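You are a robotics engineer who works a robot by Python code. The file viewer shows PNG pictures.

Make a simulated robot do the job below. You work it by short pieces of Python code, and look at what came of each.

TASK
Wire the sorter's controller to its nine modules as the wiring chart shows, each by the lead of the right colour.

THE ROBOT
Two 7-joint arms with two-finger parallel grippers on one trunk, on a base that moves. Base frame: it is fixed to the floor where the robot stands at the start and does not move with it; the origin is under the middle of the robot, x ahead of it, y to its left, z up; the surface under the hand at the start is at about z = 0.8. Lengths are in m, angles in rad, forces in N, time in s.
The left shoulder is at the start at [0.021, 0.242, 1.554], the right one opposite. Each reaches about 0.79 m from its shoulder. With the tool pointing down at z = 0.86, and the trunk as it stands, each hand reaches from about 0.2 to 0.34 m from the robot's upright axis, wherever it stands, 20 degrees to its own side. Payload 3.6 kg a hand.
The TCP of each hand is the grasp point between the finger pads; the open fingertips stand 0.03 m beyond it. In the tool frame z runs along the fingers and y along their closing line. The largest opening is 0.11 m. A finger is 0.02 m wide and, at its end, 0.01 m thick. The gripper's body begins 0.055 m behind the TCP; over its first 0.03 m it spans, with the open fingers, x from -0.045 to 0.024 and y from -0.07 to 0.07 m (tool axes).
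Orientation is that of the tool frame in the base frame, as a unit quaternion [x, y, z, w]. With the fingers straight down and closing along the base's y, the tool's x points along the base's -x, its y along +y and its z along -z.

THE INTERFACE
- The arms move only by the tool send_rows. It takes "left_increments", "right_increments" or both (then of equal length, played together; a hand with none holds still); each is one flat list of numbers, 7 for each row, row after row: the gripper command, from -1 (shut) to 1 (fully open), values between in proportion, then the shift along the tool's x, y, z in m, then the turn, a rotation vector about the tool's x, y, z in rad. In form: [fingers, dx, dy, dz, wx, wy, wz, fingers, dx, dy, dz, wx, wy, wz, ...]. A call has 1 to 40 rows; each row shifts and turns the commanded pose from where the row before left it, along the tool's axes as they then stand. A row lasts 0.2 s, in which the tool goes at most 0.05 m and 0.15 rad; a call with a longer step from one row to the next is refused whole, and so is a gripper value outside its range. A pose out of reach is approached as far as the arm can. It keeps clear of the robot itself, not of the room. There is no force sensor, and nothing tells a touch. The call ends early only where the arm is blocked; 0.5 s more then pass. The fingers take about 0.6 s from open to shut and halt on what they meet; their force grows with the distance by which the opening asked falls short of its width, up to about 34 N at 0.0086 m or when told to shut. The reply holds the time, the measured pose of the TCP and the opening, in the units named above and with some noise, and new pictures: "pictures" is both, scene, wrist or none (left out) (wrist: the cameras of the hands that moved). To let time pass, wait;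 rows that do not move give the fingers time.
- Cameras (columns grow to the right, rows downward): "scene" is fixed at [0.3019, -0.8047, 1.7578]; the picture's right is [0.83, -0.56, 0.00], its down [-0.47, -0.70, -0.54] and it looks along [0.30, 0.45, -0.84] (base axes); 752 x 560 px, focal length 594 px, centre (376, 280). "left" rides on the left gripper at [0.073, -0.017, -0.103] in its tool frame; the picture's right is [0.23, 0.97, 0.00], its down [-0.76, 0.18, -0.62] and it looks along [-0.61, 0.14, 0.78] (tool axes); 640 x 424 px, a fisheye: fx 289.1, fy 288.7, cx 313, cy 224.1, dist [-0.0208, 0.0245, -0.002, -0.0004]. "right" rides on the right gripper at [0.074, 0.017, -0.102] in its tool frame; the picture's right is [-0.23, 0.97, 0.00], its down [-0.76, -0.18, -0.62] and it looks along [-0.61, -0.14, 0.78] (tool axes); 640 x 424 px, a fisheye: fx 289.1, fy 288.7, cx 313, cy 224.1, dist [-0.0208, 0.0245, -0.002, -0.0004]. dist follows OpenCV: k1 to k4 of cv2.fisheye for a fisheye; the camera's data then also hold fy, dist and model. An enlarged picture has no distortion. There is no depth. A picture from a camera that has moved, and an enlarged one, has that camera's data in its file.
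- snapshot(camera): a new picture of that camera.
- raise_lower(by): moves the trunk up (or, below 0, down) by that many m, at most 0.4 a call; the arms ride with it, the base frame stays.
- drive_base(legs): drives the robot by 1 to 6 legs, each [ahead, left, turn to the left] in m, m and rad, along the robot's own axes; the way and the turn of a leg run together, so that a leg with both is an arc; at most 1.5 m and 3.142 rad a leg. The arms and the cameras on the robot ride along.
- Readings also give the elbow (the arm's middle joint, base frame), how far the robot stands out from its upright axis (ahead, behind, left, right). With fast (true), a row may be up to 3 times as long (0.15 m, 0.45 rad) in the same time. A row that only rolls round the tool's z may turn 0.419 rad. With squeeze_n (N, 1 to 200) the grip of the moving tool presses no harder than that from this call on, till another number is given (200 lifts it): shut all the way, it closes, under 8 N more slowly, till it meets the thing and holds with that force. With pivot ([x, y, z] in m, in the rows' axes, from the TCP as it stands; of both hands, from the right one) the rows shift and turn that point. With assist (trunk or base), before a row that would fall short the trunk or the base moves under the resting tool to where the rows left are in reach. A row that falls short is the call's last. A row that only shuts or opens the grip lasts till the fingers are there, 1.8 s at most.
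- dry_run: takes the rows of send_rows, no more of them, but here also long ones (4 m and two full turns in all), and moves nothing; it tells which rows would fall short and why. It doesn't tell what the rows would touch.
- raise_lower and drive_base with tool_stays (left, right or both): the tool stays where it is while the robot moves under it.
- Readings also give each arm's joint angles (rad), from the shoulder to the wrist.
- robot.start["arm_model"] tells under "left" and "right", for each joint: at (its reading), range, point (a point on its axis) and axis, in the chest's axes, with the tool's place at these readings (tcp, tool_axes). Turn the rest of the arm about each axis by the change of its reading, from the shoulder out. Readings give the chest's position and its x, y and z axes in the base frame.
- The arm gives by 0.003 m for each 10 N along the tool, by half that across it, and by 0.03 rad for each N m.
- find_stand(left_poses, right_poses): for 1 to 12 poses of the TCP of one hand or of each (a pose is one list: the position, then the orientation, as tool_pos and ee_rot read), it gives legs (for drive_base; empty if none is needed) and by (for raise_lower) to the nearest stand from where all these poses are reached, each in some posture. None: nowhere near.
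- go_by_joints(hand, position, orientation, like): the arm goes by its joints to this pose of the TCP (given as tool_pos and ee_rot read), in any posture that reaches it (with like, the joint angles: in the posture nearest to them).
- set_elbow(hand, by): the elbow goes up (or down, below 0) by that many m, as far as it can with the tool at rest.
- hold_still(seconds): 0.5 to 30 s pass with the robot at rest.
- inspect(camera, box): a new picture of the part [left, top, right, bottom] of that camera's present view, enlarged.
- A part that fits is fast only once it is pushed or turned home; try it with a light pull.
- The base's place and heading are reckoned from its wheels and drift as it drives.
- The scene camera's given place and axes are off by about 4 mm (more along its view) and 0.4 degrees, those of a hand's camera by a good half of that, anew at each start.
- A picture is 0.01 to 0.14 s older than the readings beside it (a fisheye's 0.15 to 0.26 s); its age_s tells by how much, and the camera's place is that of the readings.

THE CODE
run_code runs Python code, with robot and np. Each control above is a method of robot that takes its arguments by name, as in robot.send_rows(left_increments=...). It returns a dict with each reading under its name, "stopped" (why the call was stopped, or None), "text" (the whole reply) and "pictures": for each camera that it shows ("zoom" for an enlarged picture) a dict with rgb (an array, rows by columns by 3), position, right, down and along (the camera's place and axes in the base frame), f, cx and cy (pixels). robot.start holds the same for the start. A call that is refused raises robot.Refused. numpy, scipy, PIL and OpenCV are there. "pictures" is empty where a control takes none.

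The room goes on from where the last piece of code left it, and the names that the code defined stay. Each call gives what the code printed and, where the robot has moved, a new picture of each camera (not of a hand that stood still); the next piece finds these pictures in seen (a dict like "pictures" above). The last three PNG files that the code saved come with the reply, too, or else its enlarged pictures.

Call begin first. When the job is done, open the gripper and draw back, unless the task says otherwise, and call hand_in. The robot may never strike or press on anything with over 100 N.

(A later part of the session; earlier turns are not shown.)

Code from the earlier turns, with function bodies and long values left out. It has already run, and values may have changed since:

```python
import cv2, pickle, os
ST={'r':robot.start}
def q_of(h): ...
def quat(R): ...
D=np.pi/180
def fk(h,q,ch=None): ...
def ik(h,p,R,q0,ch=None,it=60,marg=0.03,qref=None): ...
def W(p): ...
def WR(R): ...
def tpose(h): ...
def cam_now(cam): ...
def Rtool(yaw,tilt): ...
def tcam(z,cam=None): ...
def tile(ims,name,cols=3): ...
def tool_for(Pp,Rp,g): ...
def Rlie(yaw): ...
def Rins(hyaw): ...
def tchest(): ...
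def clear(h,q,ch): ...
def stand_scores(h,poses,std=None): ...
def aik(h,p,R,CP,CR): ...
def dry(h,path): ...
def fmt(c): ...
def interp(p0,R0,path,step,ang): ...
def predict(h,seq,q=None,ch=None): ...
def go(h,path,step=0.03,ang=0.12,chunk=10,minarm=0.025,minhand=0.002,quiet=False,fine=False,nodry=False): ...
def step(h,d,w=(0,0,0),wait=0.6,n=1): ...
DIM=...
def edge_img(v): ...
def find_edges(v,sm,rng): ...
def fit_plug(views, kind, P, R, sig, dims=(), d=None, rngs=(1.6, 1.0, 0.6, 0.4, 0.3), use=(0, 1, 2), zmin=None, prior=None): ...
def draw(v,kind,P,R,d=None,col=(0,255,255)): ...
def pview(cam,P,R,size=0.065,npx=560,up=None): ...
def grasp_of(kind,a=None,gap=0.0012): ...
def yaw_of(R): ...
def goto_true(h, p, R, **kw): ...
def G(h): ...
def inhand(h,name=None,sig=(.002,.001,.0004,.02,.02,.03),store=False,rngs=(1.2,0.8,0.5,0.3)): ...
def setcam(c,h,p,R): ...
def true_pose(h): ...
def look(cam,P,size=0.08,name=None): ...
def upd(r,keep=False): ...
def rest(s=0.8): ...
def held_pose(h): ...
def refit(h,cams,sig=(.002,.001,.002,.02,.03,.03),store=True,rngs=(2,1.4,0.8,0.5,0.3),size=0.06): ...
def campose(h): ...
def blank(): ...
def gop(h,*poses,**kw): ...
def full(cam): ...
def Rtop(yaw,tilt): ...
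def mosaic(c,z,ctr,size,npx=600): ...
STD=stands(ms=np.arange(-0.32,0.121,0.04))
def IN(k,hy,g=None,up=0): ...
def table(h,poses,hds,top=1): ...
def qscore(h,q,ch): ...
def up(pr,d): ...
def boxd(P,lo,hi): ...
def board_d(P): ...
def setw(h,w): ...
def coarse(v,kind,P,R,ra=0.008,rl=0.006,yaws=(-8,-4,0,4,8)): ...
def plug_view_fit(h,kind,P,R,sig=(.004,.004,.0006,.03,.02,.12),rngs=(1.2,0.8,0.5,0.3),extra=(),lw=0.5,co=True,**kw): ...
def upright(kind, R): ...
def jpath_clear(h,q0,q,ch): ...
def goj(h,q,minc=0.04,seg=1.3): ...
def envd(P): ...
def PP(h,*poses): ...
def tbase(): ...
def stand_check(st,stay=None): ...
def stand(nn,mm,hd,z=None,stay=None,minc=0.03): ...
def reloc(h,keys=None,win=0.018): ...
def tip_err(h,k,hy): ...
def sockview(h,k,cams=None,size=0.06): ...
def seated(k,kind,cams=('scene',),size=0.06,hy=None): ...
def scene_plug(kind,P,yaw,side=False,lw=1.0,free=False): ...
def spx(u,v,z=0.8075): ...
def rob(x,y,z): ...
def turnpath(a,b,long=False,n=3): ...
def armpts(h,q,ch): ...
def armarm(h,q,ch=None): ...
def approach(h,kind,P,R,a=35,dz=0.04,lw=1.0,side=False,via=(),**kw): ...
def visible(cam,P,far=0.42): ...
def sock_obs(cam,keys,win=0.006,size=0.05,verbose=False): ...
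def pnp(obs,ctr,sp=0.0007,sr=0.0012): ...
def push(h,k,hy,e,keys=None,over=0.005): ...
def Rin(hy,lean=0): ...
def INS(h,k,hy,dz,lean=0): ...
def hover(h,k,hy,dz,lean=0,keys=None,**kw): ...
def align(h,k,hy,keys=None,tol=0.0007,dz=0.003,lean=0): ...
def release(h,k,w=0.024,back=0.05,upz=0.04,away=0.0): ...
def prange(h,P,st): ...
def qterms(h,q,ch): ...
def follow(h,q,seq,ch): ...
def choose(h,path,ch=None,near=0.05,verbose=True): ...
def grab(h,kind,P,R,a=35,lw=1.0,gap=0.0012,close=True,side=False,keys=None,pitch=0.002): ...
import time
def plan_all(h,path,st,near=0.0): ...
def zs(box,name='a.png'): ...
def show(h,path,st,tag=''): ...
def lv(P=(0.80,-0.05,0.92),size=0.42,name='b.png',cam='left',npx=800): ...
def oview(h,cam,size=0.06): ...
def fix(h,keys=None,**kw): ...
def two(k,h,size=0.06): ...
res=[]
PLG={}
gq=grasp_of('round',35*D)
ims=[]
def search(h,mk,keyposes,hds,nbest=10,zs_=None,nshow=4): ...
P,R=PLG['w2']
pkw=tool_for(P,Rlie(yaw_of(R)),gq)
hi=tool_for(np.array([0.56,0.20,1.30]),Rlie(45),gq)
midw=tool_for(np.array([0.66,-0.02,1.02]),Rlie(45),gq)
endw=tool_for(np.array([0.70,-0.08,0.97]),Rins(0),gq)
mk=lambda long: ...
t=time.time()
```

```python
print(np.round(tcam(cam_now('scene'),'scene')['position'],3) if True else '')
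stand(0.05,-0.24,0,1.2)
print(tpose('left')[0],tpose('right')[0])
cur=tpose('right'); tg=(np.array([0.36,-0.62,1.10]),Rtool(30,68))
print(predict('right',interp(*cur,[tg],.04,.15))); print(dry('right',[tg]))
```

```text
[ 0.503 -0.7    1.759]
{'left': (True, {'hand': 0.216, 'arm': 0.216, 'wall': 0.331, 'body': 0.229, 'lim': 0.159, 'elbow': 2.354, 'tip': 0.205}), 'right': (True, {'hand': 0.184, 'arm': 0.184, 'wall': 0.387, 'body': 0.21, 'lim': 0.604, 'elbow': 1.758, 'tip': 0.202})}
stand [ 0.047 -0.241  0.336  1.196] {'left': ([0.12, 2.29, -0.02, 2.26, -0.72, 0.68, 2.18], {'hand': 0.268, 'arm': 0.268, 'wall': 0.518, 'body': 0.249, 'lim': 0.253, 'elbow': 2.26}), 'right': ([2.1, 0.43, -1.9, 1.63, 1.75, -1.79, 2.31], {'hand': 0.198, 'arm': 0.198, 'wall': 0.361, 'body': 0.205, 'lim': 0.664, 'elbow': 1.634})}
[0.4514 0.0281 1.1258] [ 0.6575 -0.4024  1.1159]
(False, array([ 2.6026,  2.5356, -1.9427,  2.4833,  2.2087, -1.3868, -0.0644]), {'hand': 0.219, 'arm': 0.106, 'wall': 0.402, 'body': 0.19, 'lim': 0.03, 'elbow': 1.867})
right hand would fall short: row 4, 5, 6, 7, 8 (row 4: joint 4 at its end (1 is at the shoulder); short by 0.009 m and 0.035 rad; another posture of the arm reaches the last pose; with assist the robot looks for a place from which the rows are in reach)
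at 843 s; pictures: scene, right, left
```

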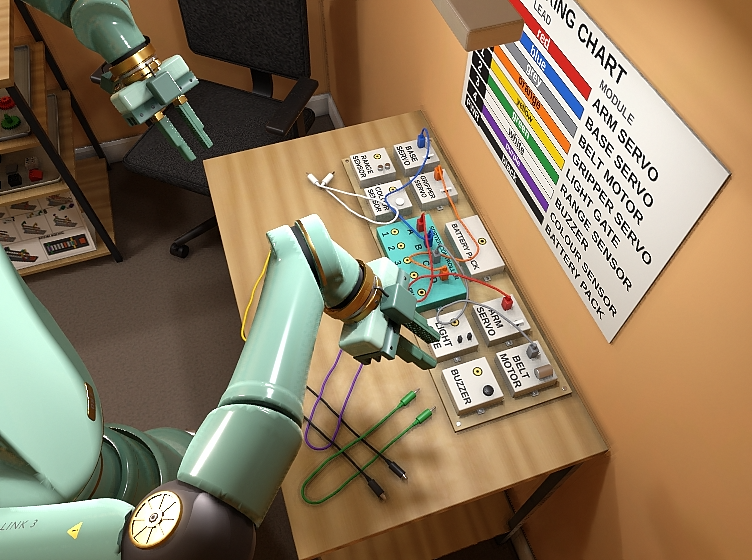

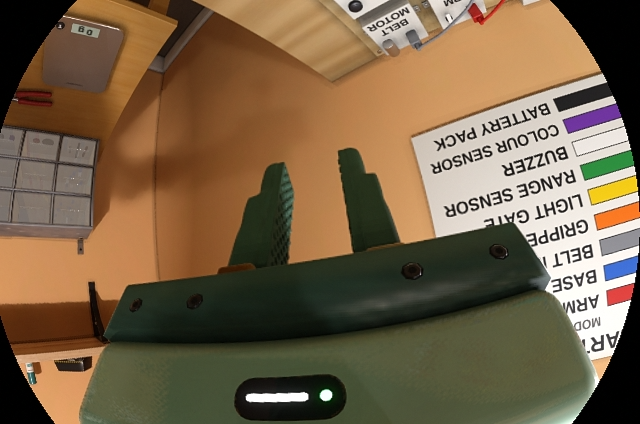

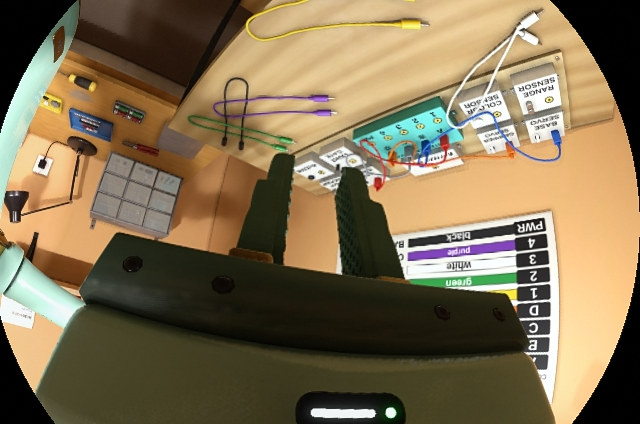

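```python
ch=tchest()
best=[]
for x,y,z,yw,tl in [(0.40,-0.30,1.05,30,65),(0.42,-0.28,1.0,30,70),(0.45,-0.32,1.05,35,70),(0.42,-0.25,1.05,25,60),(0.45,-0.3,0.98,30,75)]:
    p=rob(x,y,z); R=Rtool(yw,tl)
    Q,sc,el=aik('right',p,R,ch[0][None],ch[1][None])
    for i in np.where(sc[0]>0.2)[0]:
        q=Q[0,i]; m=jpath_clear('right',q_of('right'),q,ch); c=clear('right',q,ch)
        best.append((min(m['hand'],m['arm'],m['tip'],m['body'],c['lim']/2),(x,y,z,yw,tl),np.round(q,2),np.round(el[0,i],2),np.abs(q-q_of('right')).max()))
best.sort(key=lambda b:-b[0])
for b in best[:12]: print(b)
```

```text
(np.float64(0.11666714195408914), (0.45, -0.3, 0.98, 30, 75), array([-0.37,  1.35, -0.01,  2.26,  2.6 ,  0.2 , -1.59]), array([ 0.11, -0.79,  1.12]), np.float64(3.8952741371048285))
(np.float64(0.11095740449821956), (0.45, -0.32, 1.05, 35, 70), array([-0.35,  1.13,  0.43,  2.29, -1.88,  0.63,  2.76]), array([ 0.09, -0.77,  1.07]), np.float64(3.6308258280761554))
(np.float64(0.11095740449821956), (0.45, -0.32, 1.05, 35, 70), array([-0.25,  1.02,  0.41,  2.29, -1.93,  0.78,  2.68]), array([ 0.09, -0.76,  1.04]), np.float64(3.6883396230730203))
(np.float64(0.11095740449821956), (0.45, -0.32, 1.05, 35, 70), array([-0.17,  0.92,  0.41,  2.29, -2.  ,  0.92,  2.61]), array([ 0.09, -0.74,  1.01]), np.float64(3.75097696621846))
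(np.float64(0.11095740449821956), (0.45, -0.32, 1.05, 35, 70), array([ 2.15, -0.16,  2.26,  2.29,  1.16,  2.53, -0.57]), array([ 0.41, -0.45,  1.31]), np.float64(4.317145238737848))
(np.float64(0.11095740449821956), (0.45, -0.32, 1.05, 35, 70), array([-0.7 ,  1.33,  0.64,  2.29,  1.53, -0.35, -0.06]), array([ 0.1 , -0.79,  1.14]), np.float64(2.798364583642315))
(np.float64(0.11095740449821956), (0.45, -0.32, 1.05, 35, 70), array([-0.48,  1.23,  0.5 ,  2.29,  1.57, -0.49, -0.06]), array([ 0.09, -0.78,  1.1 ]), np.float64(2.5830238934068053))
(np.float64(0.11095740449821956), (0.45, -0.32, 1.05, 35, 70), array([-0.35,  1.13,  0.43,  2.29,  1.59, -0.63, -0.06]), array([ 0.09, -0.77,  1.07]), np.float64(2.4479783893446685))
(np.float64(0.11095740449821956), (0.45, -0.32, 1.05, 35, 70), array([-0.25,  1.02,  0.41,  2.29,  1.61, -0.78, -0.05]), array([ 0.09, -0.76,  1.04]), np.float64(2.3606526852659524))
(np.float64(0.11095740449821956), (0.45, -0.32, 1.05, 35, 70), array([-0.17,  0.92,  0.41,  2.29,  1.63, -0.92, -0.05]), array([ 0.09, -0.74,  1.01]), np.float64(2.3513257198906206))
(np.float64(0.1105046579148092), (0.45, -0.32, 1.05, 35, 70), array([ 2.24, -0.09,  2.34,  2.29,  1.24,  2.32, -0.5 ]), array([ 0.4 , -0.48,  1.33]), np.float64(4.239432497435216))
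(np.float64(0.10923922763705779), (0.45, -0.3, 0.98, 30, 75), array([-0.29,  0.89,  0.17,  2.26,  1.23, -0.48, -0.1 ]), array([ 0.07, -0.73,  1.01]), np.float64(2.4049089686892677))
at 843 s; pictures: none, as the robot has not moved
```

```python
cand=[b for b in best if b[3][1]>-0.70 and b[3][2]<1.05]
for b in cand[:6]: print(b)
cand=[b for b in cand if b[2][5]<0]
qpk=cand[0][2].astype(float); print(qpk, fmt(jpath_clear('right',q_of('right'),qpk,ch)), min(armarm('right',q_of('right')+(qpk-q_of('right'))*t) for t in np.linspace(0,1,9)))
for t in np.linspace(0,1,7): print(np.round(fk('right',q_of('right')+(qpk-q_of('right'))*t,ch)[0],2),end=' ')
```

```text
(np.float64(0.09226793382972143), (0.45, -0.32, 1.05, 35, 70), array([ 0.43,  0.02,  0.72,  2.29,  1.9 , -2.31,  0.19]), array([ 0.23, -0.51,  0.9 ]), np.float64(2.621088997733433))
(np.float64(0.0833245751733388), (0.45, -0.32, 1.05, 35, 70), array([ 0.5 , -0.06,  0.78,  2.29,  1.97, -2.51,  0.26]), array([ 0.25, -0.48,  0.91]), np.float64(2.6851082569318243))
(np.float64(0.07993584430287992), (0.45, -0.32, 1.05, 35, 70), array([ 0.35,  0.11,  0.66,  2.29,  1.84, -2.14,  0.13]), array([ 0.21, -0.54,  0.9 ]), np.float64(2.5635149147159115))
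(np.float64(0.07778050512861784), (0.45, -0.3, 0.98, 30, 75), array([-0.22,  0.67,  0.25,  2.26, -2.15,  0.74,  2.53]), array([ 0.06, -0.68,  0.96]), np.float64(3.9032631889561658))
(np.float64(0.07778050512861784), (0.45, -0.3, 0.98, 30, 75), array([-0.22,  0.67,  0.25,  2.26,  1.38, -0.74, -0.23]), array([ 0.06, -0.68,  0.96]), np.float64(2.535578326851702))
(np.float64(0.07757375311880094), (0.45, -0.32, 1.05, 35, 70), array([ 0.03,  0.6 ,  0.46,  2.29, -2.22,  1.36,  2.37]), array([ 0.12, -0.67,  0.94]), np.float64(3.971435801705453))
[ 0.43  0.02  0.72  2.29  1.9  -2.31  0.19] {'hand': 0.193, 'arm': 0.103, 'wall': 0.361, 'body': 0.092, 'lim': 0.223, 'elbow': 1.634, 'tip': 0.203} 0.13826910851700314
[ 0.66 -0.4   1.11] [ 0.59 -0.28  1.11] [ 0.54 -0.22  1.14] [ 0.53 -0.24  1.19] [ 0.54 -0.31  1.19] [ 0.55 -0.43  1.15] [ 0.5  -0.56  1.05]
at 843 s; pictures: none, as the robot has not moved
```

```python
qpk,ok=ik('right',rob(0.45,-0.32,1.05),Rtool(35,70),np.array([0.2,0.35,0.55,2.29,1.75,-1.75,0.05]),ch); print(ok,qpk,fk('right',qpk,ch)[2][3])
goj('right',qpk); rest()
reloc('left',['1','2','3','4','col','rng'])
ims=[]
for nm,px,yw in [('w2',(331,175),45),('w1',(311,176),115)]:
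    print(nm,end=' '); P,R,im=scene_plug('round',spx(*px,0.8064),yw,lw=1.0); PLG[nm]=(P,R); ims.append(im)
tile(ims,'a.png',cols=2)
```

```text
True [ 0.1903  0.3393  0.5469  2.2916  1.7538 -1.7472  0.0509] [ 0.1615 -0.6021  0.9056]
Traceback (most recent call last):
  File "code201", line 2, in <module>
    goj('right',qpk); rest()
    ~~~^^^^^^^^^^^^^
  File "code64", line 15, in goj
    if np.abs(q_of(h)-qq).max()>0.6: raise RuntimeError('other posture %s %s'%(q_of(h),qq))
                                     ^^^^^^^^^^^^^^^^^^^^^^^^^^^^^^^^^^^^^^^^^^^^^^^^^^^^^^
RuntimeError: other posture [-0.298  1.08   0.412  2.288  1.597 -0.691 -0.061] [ 0.1903  0.3393  0.5469  2.2916  1.7538 -1.7472  0.0509]
at 848 s; pictures: scene, right
```

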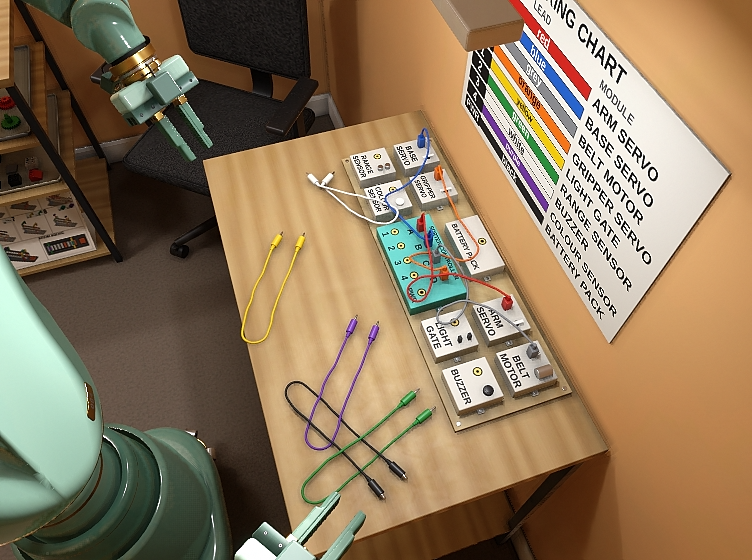

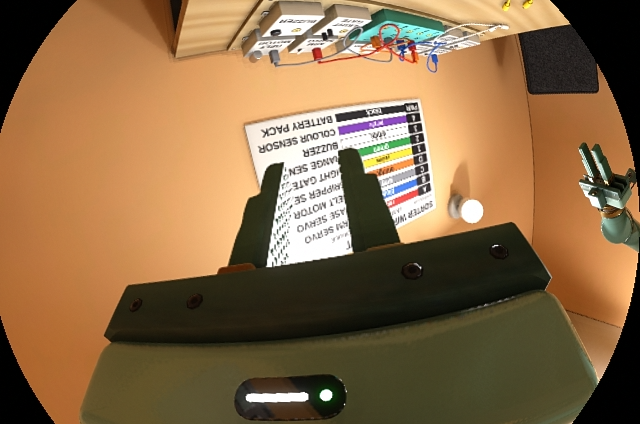

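```python
rest(); print(fmt(clear('right',q_of('right'),tchest())))
reloc('left',['1','2','3','4','col','rng'])
ims=[]
for nm,px,yw in [('w2',(331,175),45),('w1',(311,176),115)]:
    print(nm,end=' '); P,R,im=scene_plug('round',spx(*px,0.8064),yw,lw=1.0); PLG[nm]=(P,R); ims.append(im)
tile(ims,'a.png',cols=2)
```

```text
{'hand': 0.193, 'arm': 0.199, 'wall': 0.555, 'body': 0.252, 'lim': 0.225, 'elbow': 2.288}
1 0.98 [ 2.7 -5.4]; 2 0.98 [ 2.4 -5.4]; 3 0.95 [ 2.1 -5.2]; 4 0.96 [ 1.8 -5.2]; col 0.85 [ 3.6 -6. ]; rng 0.97 [ 4.4 -6.5]; 
reloc [-4.9  2.8  0.9  0.5 -0.8  9.6] res 0.02
stand [ 0.045 -0.242  0.884  1.199]
w2 plug [0.6936 0.1822 0.8065] yaw 38.7 pitch -0.1 roll -1.5 res 0.059
w1 plug [0.6489 0.1955 0.8065] yaw 109.0 pitch 0.1 roll -0.9 res 0.068
at 849 s; pictures: scene, a.png
```

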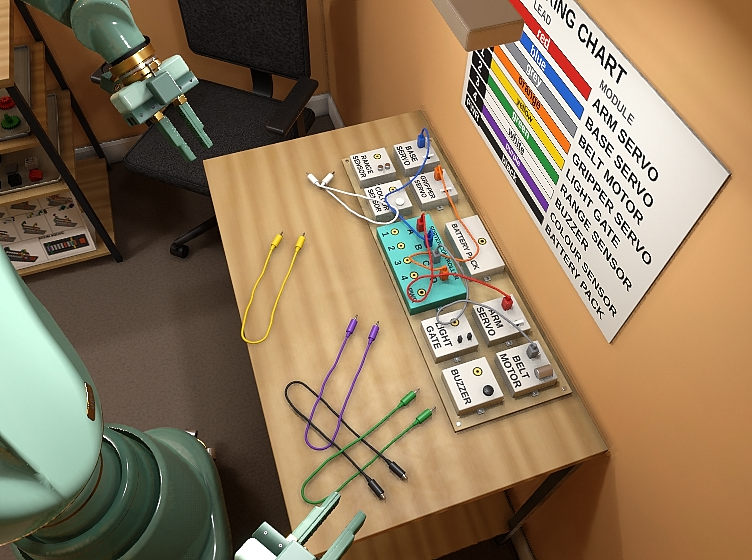

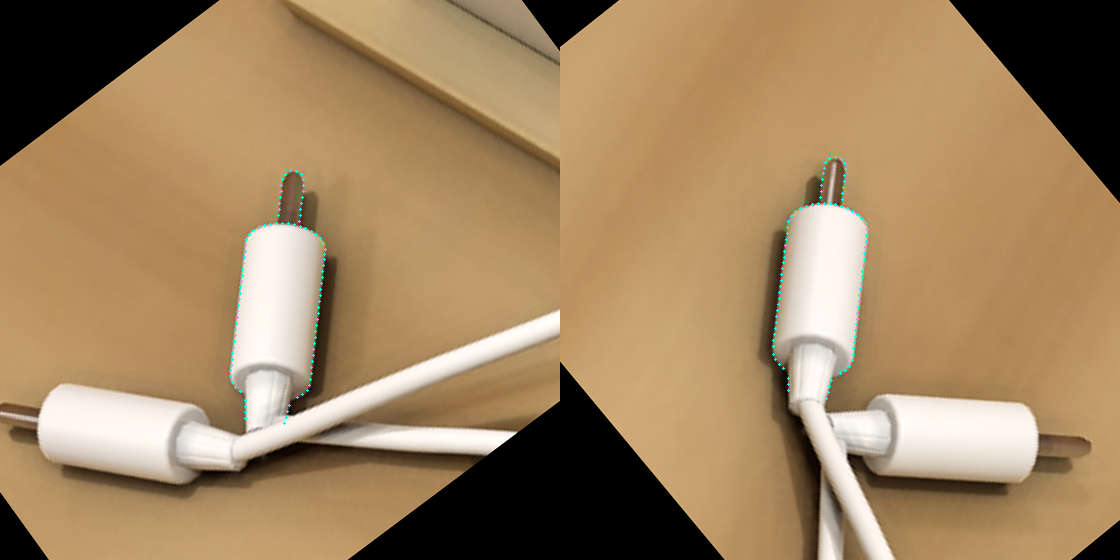

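```python
P,R=PLG['w2']; pkw=tool_for(P,Rlie(yaw_of(R)),gq)
hi=tool_for(np.array([0.57,0.17,1.29]),Rlie(39),gq); midw=tool_for(np.array([0.66,-0.02,1.02]),Rlie(39),gq); endw=tool_for(np.array([0.70,-0.08,0.97]),Rins(0),gq)
o=plan_all('left',[up(pkw,0.12),pkw,up(pkw,0.1),hi,midw]+turnpath(midw,endw,False,4)+[IN('3',0,gq,up=0.04),IN('3',0,gq)],tbase())
for x in o[:6]: print(x[1],np.round(x[2],2),np.round(x[3],2),fmt(jpath_clear('left',q_of('left'),x[2],tchest())))
print(q_of('left'))
```

```text
(1.43, 'arm', 0.06) [ 1.65  0.84 -1.93  1.57  0.9  -1.43 -0.9 ] [ 1.42  0.24 -1.63  0.91  1.2  -1.01  1.2 ] {'hand': 0.126, 'arm': 0.199, 'wall': 0.355, 'body': 0.246, 'lim': 0.253, 'elbow': 1.568, 'tip': 0.054}
(1.3, 'lim', 0.33) [ 1.52  0.86 -1.74  1.57  0.86 -1.49 -0.97] [ 1.34  0.23 -1.43  0.91  1.09 -1.1   1.15] {'hand': 0.135, 'arm': 0.204, 'wall': 0.355, 'body': 0.247, 'lim': 0.253, 'elbow': 1.568, 'tip': 0.06}
(1.11, 'lim', 0.33) [ 1.77  0.8  -2.12  1.57  0.93 -1.37 -0.83] [ 1.51  0.22 -1.82  0.91  1.3  -0.92  1.23] {'hand': 0.115, 'arm': 0.194, 'wall': 0.355, 'body': 0.244, 'lim': 0.253, 'elbow': 1.568, 'tip': 0.047}
(0.89, 'lim', 0.33) [ 1.38  0.87 -1.54  1.57  0.81 -1.53 -1.05] [ 1.25  0.21 -1.22  0.91  0.98 -1.17  1.08] {'hand': 0.142, 'arm': 0.206, 'wall': 0.355, 'body': 0.246, 'lim': 0.253, 'elbow': 1.568, 'tip': 0.062}
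(0.63, 'lim', 0.33) [ 1.87  0.75 -2.28  1.57  0.96 -1.31 -0.77] [ 1.58  0.2  -2.01  0.91  1.4  -0.83  1.26] {'hand': 0.104, 'arm': 0.186, 'wall': 0.355, 'body': 0.241, 'lim': 0.253, 'elbow': 1.568, 'tip': 0.039}
(0.46, 'lim', 0.33) [ 1.25  0.86 -1.34  1.57  0.76 -1.57 -1.13] [ 1.17  0.17 -1.01  0.91  0.86 -1.24  1.01] {'hand': 0.142, 'arm': 0.207, 'wall': 0.355, 'body': 0.244, 'lim': 0.253, 'elbow': 1.568, 'tip': 0.062}
[ 0.11   2.293 -0.024  2.26  -0.723  0.672  2.183]
at 849 s; pictures: none, as the robot has not moved
```

```python
def goj2(h,q,minc=0.04,seg=1.4):
    q=np.array(q,float)
    for it in range(7):
        ch=tchest(); q0=q_of(h); dq=np.abs(q-q0).max()
        if dq<0.15 and it: break
        m=jpath_clear(h,q0,q,ch); aa=min(armarm(h,q0+(q-q0)*t) for t in np.linspace(0,1,9))
        if min(m['hand'],m['arm'],m['wall'],m['tip'],aa)<minc: raise RuntimeError('joint path clearance %s %.3f at %s'%(fmt(m),aa,np.round(q0,2)))
        t=1/np.ceil(dq/seg)
        if t<1:
            for tt in (t,t*1.25,t*0.75,t*1.5,t*0.5):
                if abs((q0+(q-q0)*min(tt,1))[5])>0.35: t=min(tt,1); break
        qq=q0+(q-q0)*t; p,R=fk(h,qq,ch)[:2]
        r=upd(robot.go_by_joints(hand=h,position=W(p).tolist(),orientation=quat(WR(R)),like=[float(x) for x in qq]))
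        if r['stopped']: raise RuntimeError(r['stopped'])
        if t==1: break
    print(h,'by joints',np.round(q_of(h),2),'off',round(float(np.abs(q_of(h)-q).max()),2),fmt(clear(h,q_of(h),tchest())))
setw('left',0.028)
goj2('left',o[0][2])
Pq,Rq,ims=approach('left','round',*PLG['w2'],lw=1.0)
tile(ims,'a.png',cols=1)
```

```text
left by joints [ 1.66  0.84 -1.93  1.57  0.9  -1.43 -0.91] off 0.01 {'hand': 0.14, 'arm': 0.204, 'wall': 0.356, 'body': 0.247, 'lim': 0.632, 'elbow': 1.574}
left err mm [ 1.4  0.2 -0.6] deg [ 0.29 -0.03 -0.18] q [ 1.5   0.77 -1.98  1.44  0.74 -1.33 -0.8 ] {'hand': 0.063, 'arm': 0.125, 'wall': 0.361, 'body': 0.239, 'lim': 0.585, 'elbow': 1.438}
fix left ['rng'] [-0.2 -1.  -0.4 -0.1  0.1 -0.3] res 0.0
plug [0.693  0.182  0.8068] yaw 38.7 pitch -0.5 roll -1.2 res 0.035
at 857 s; pictures: scene, left, a.png
```

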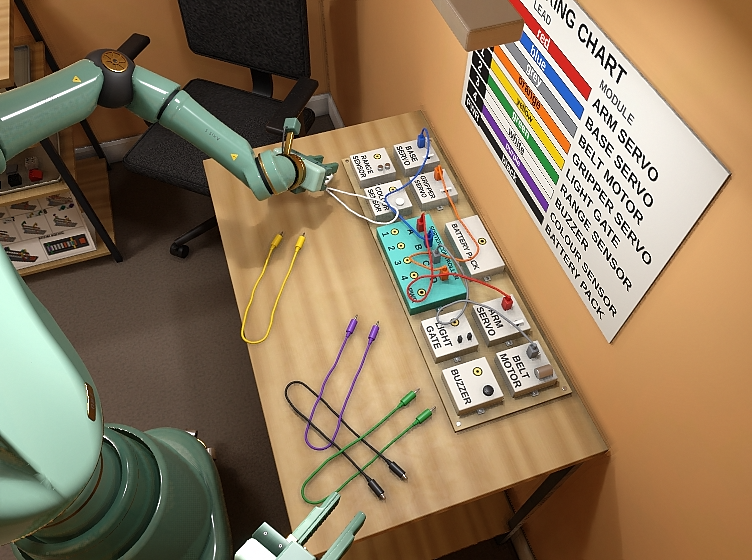

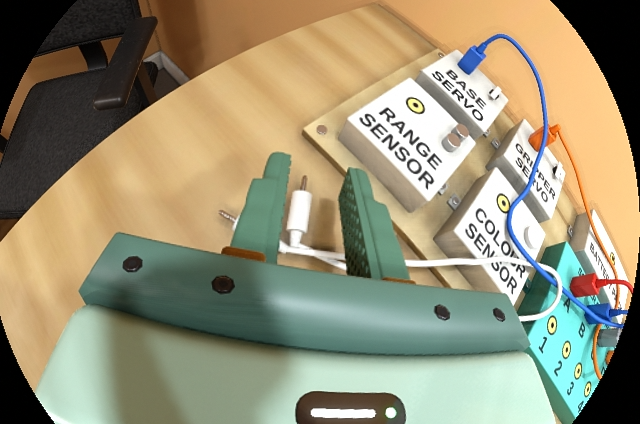

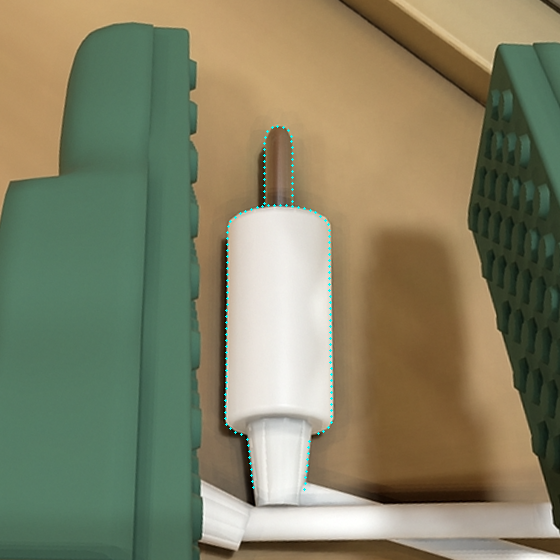

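```python
ims=grab('left','round',Pq,Rq,lw=1.0,gap=0.0009)
tile(ims,'a.png',cols=2)
```

```text
fix left ['rng'] [-0.1 -0.6 -0.3 -0.   0.1 -0.2] res 0.0
plug [0.6923 0.1821 0.8067] yaw 38.7 pitch -0.0 roll -0.0 res 0.063
left err mm [-0.1 -1.5  0.4] deg [-0.08 -0.49  0.04] q [ 1.42  0.72 -1.98  1.33  0.66 -1.25 -0.75] {'hand': 0.022, 'arm': 0.085, 'wall': 0.364, 'body': 0.232, 'lim': 0.582, 'elbow': 1.333}
fix left ['rng'] [ 0.5 -0.5  0.7  0.  -0.2 -0.2] res 0.01
off target mm [-1.  -0.  -1.1]
fix left ['rng'] [ 0.2 -0.8  0.1  0.  -0.  -0.3] res 0.0
plug [0.693  0.1823 0.8066] yaw 38.8 pitch -0.0 roll 0.0 res 0.031
width 0.0114 in tool [0.0031 0.     0.0395] nominal [0.0025 0.     0.0383] axis [ 0.5675 -0.0055  0.8234] nominal [0.5736 0.     0.8192]
at 862 s; pictures: scene, left, a.png
```

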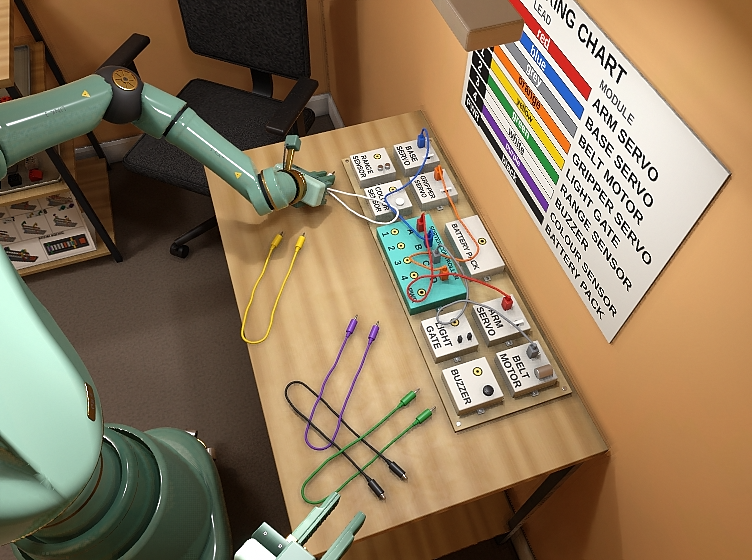

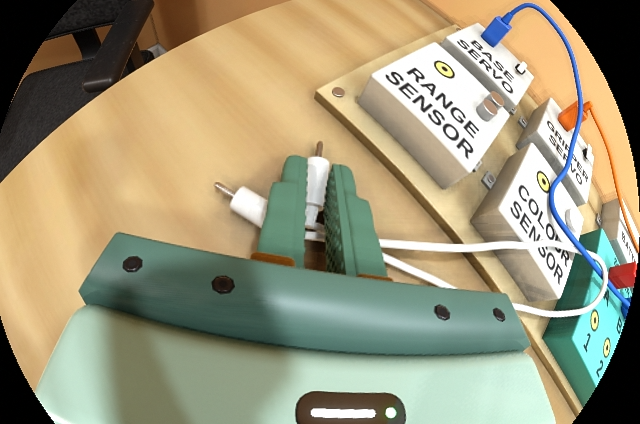

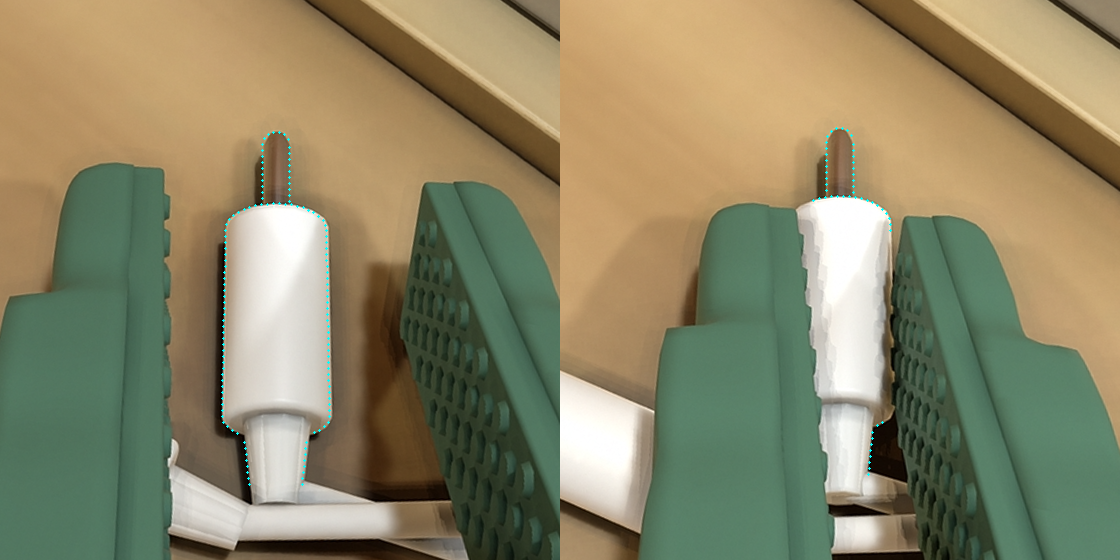

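```python
P,R=held_pose('left')
gop('left',(P+[0,0.01,0.015],R),(np.array([0.68,0.28,0.85]),R),step=0.015); rest()
zs([280,110,460,270],'a.png'); lv(P=(0.74,0.08,0.85),size=0.4,name='b.png',cam='right');
```

```text
left err mm [0.9 0.5 2.8] deg [-0.09  0.11  0.01] q [ 1.54  0.95 -2.02  1.4   0.62 -1.06 -0.93] {'hand': 0.068, 'arm': 0.13, 'wall': 0.376, 'body': 0.254, 'lim': 0.541, 'elbow': 1.401}
at 865 s; pictures: scene, left, a.png, b.png
```

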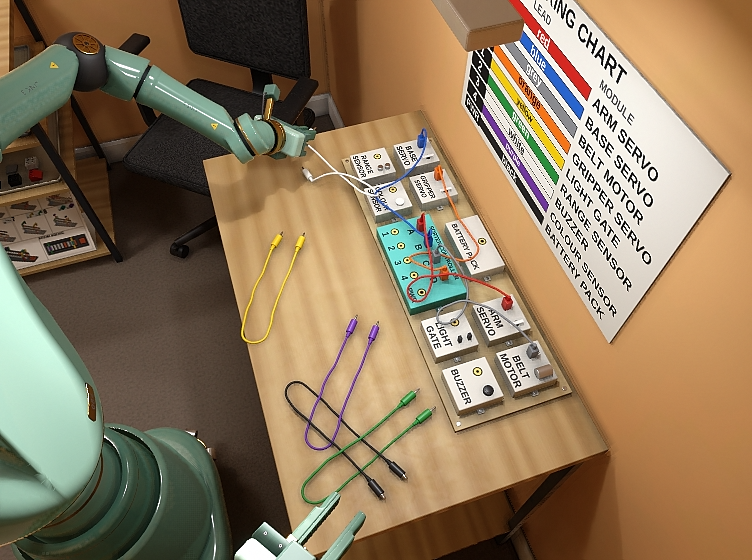

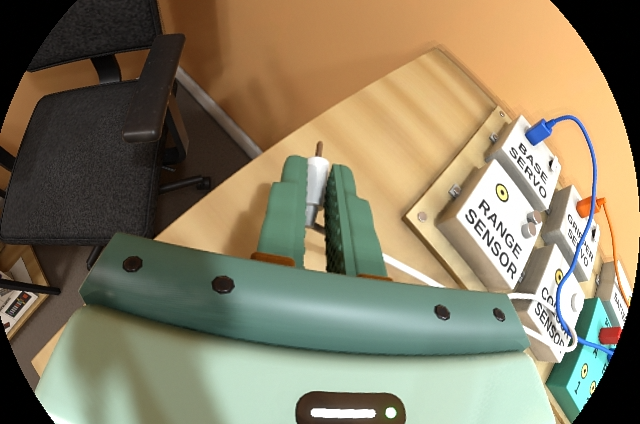

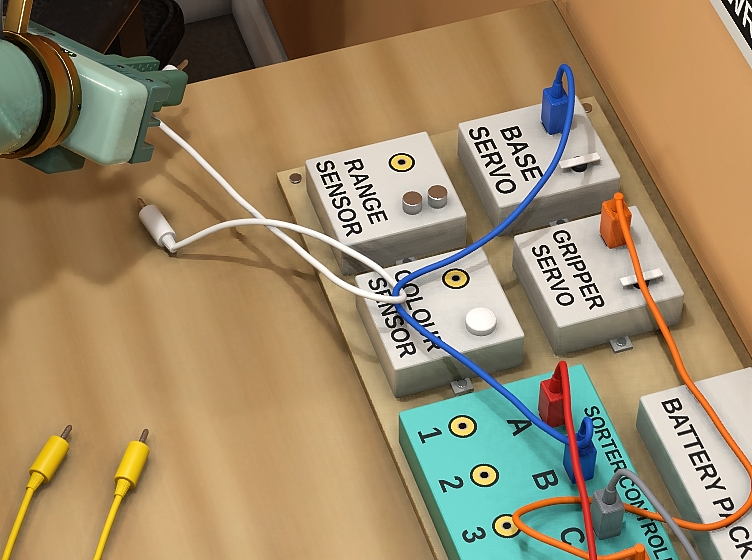

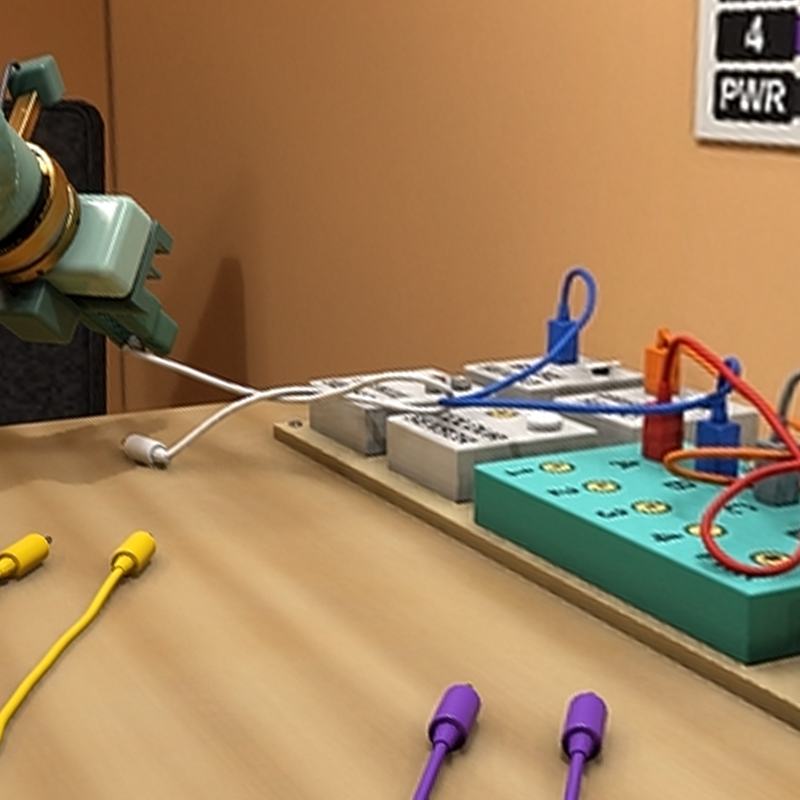

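```python
r=upd(robot.send_rows(left_increments=[-1,0,0,0,0,0,0]*2,squeeze_n=7)); print(r['left_width'])
ims=[]
def zsi(box,cam='scene'): return robot.inspect(camera=cam,box=box)['pictures']['zoom']['rgb']
for i in range(3):
    step('left',[-0.008,0.019,0.003],n=3); ims.append(zsi([280,120,460,254]))
tile(ims,'a.png',cols=2); print(held_pose('left')[0])
```

```text
0.0118
[0.6557 0.3373 0.8596]
at 871 s; pictures: scene, left, a.png
```

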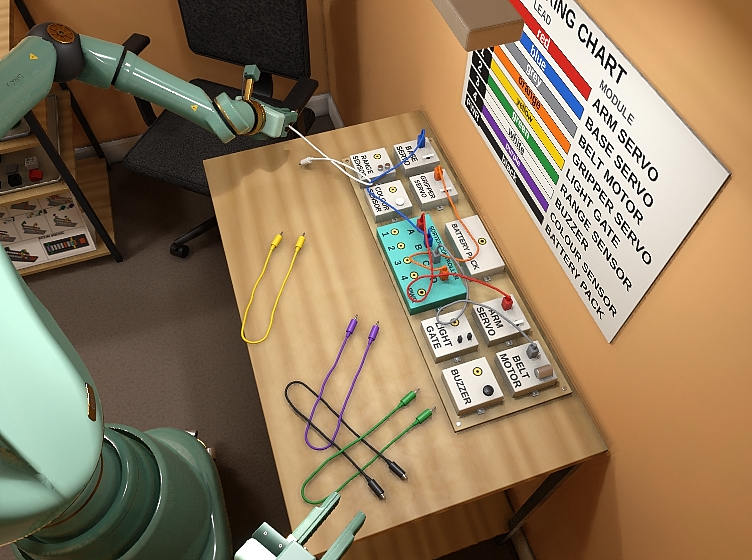

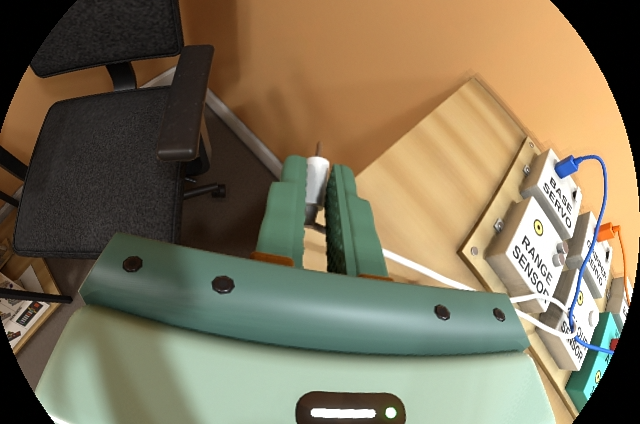

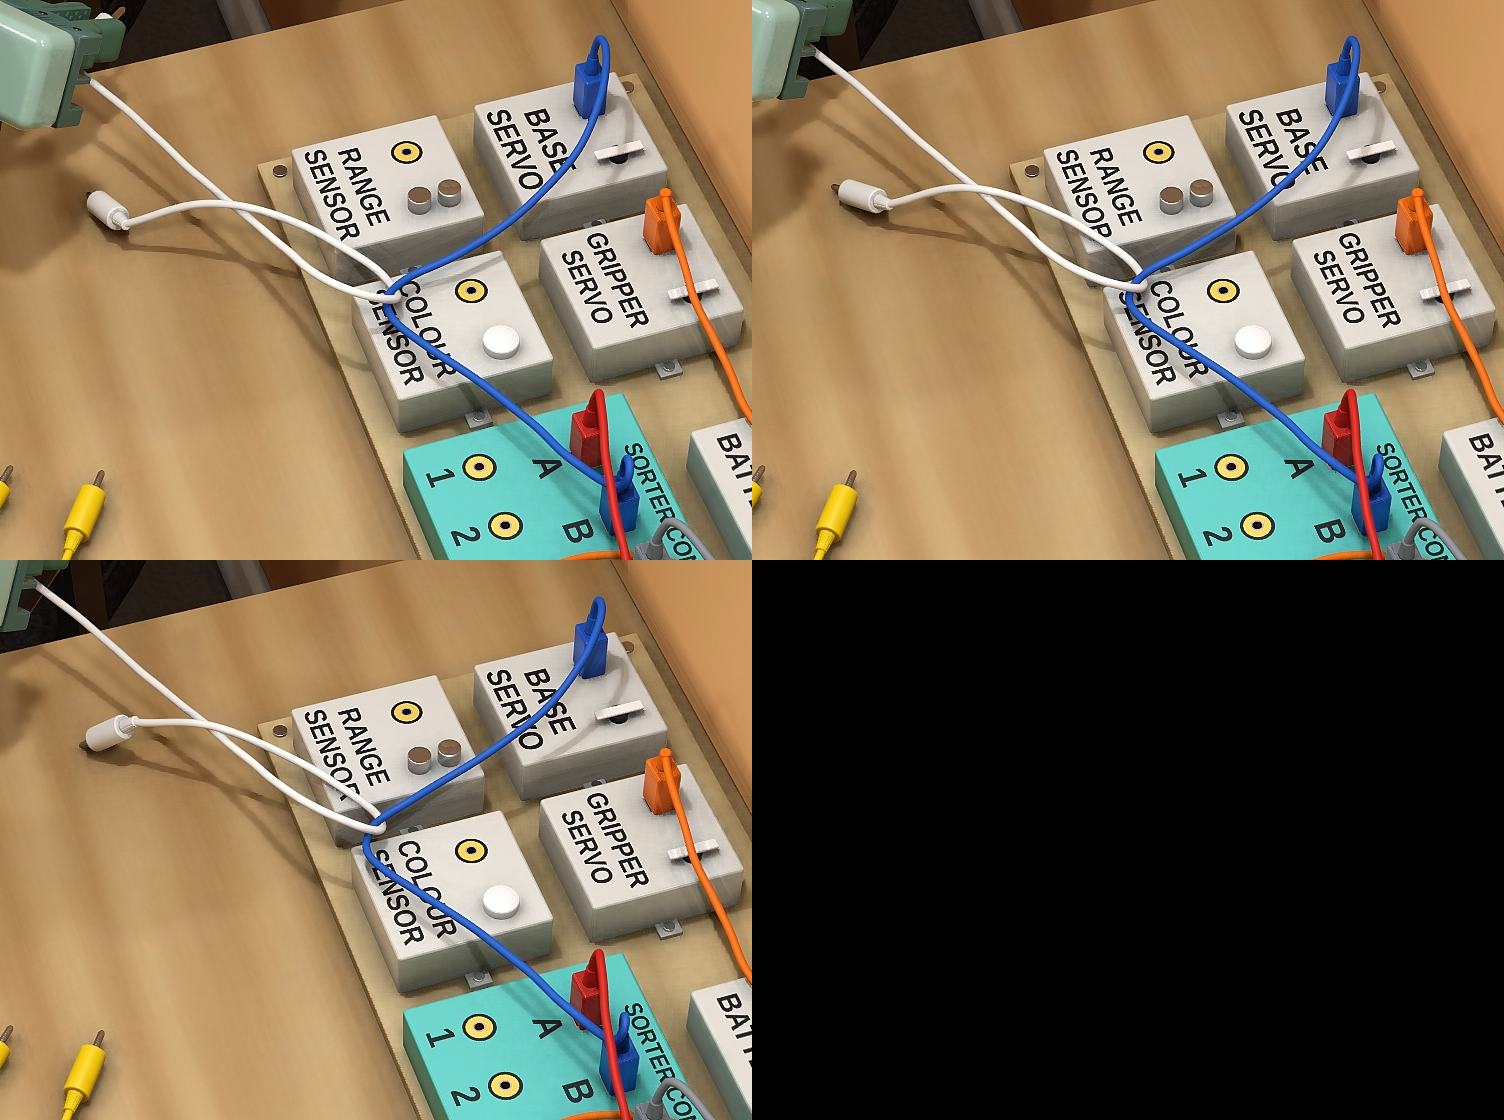

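```python
ims=[]
for i in range(4):
    step('left',[-0.007,0.018,0.002],n=3); ims.append(zsi([280,120,460,254]))
tile(ims,'a.png',cols=2); print(held_pose('left')[0], ST['r']['left_width'])
```

```text
[0.6294 0.4093 0.8687] 0.0118
at 877 s; pictures: scene, left, a.png
```

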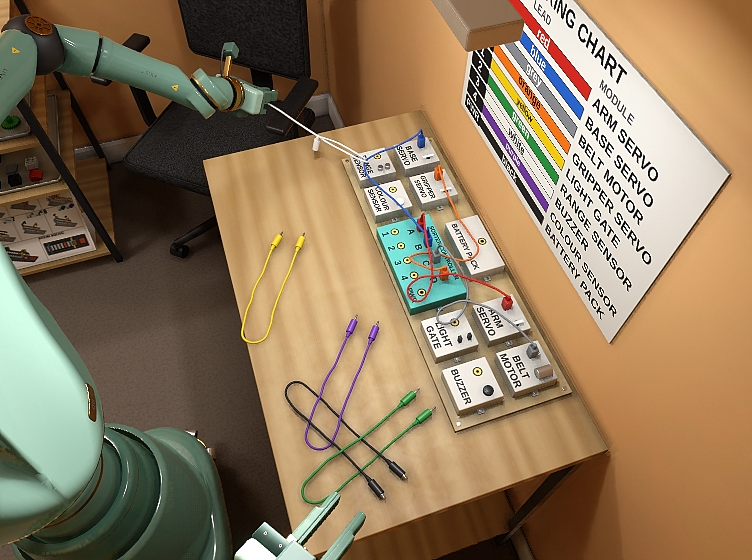

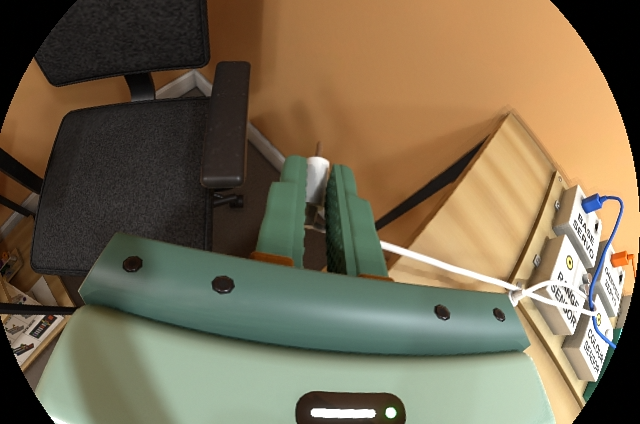

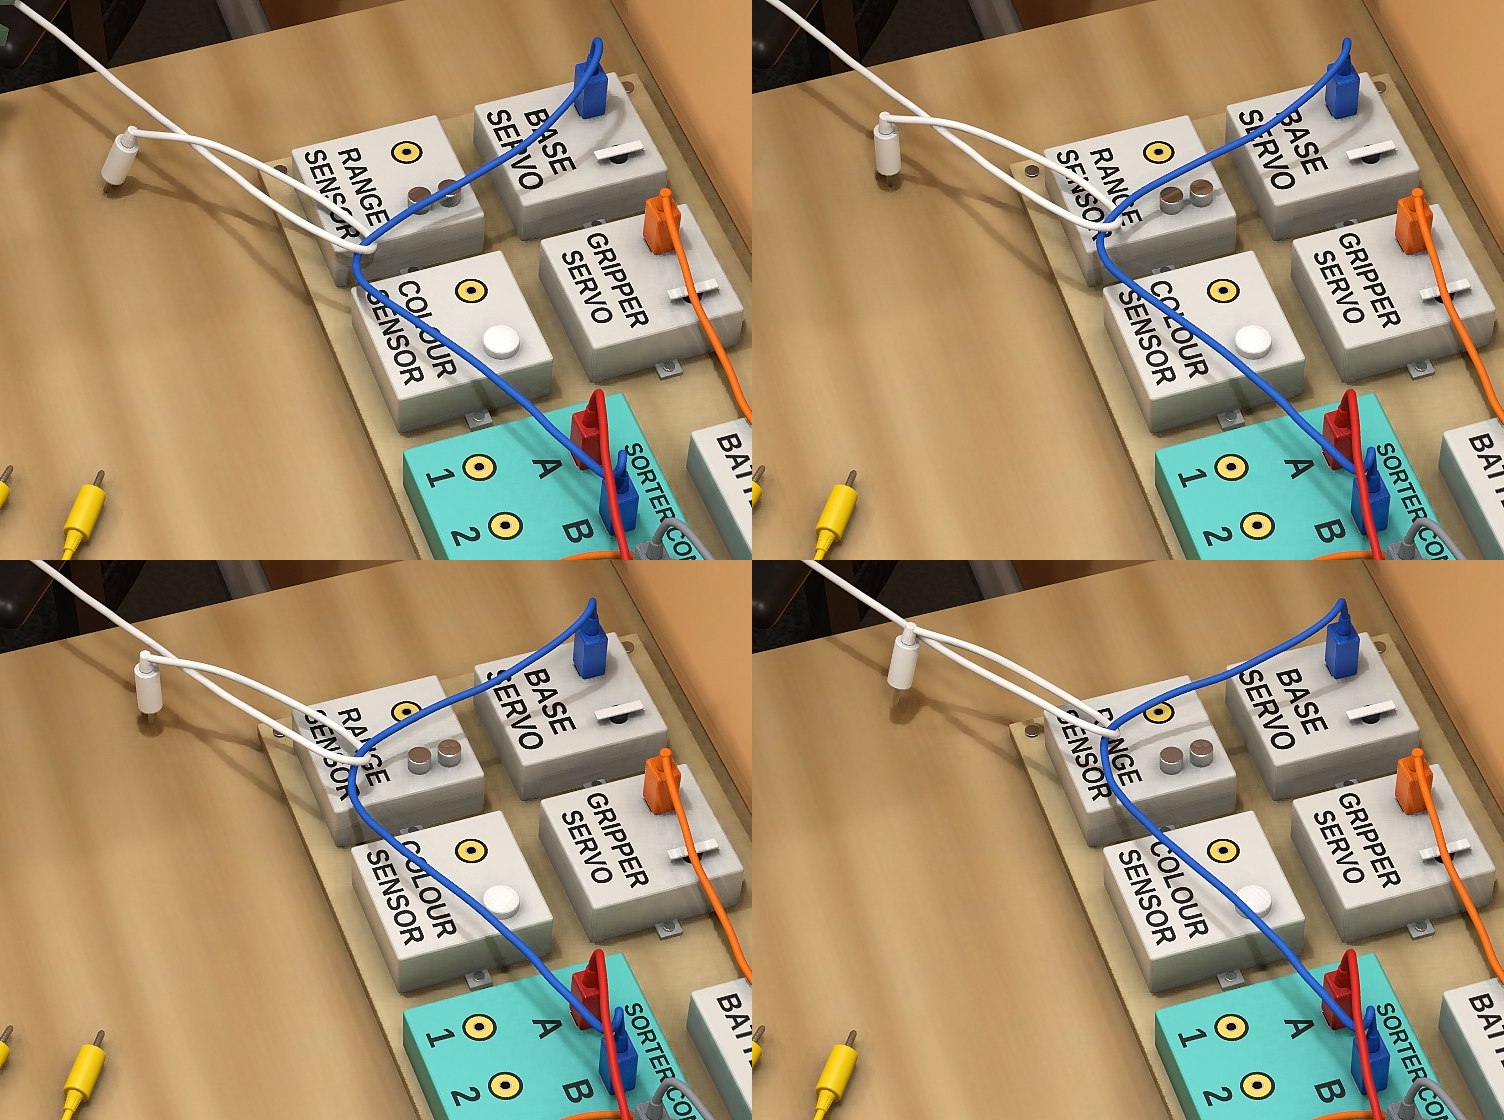

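```python
ims=[]
for i in range(4):
    step('left',[-0.010,0.016,0.002],n=3); ims.append(zsi([280,110,460,244]))
tile(ims,'a.png',cols=2); print(held_pose('left')[0], ST['r']['left_width'],np.round(q_of('left'),2))
```

```text
[0.5901 0.4719 0.8771] 0.0119 [ 1.6   1.33 -2.09  1.27  0.46 -0.52 -1.26]
at 885 s; pictures: scene, left, a.png
```

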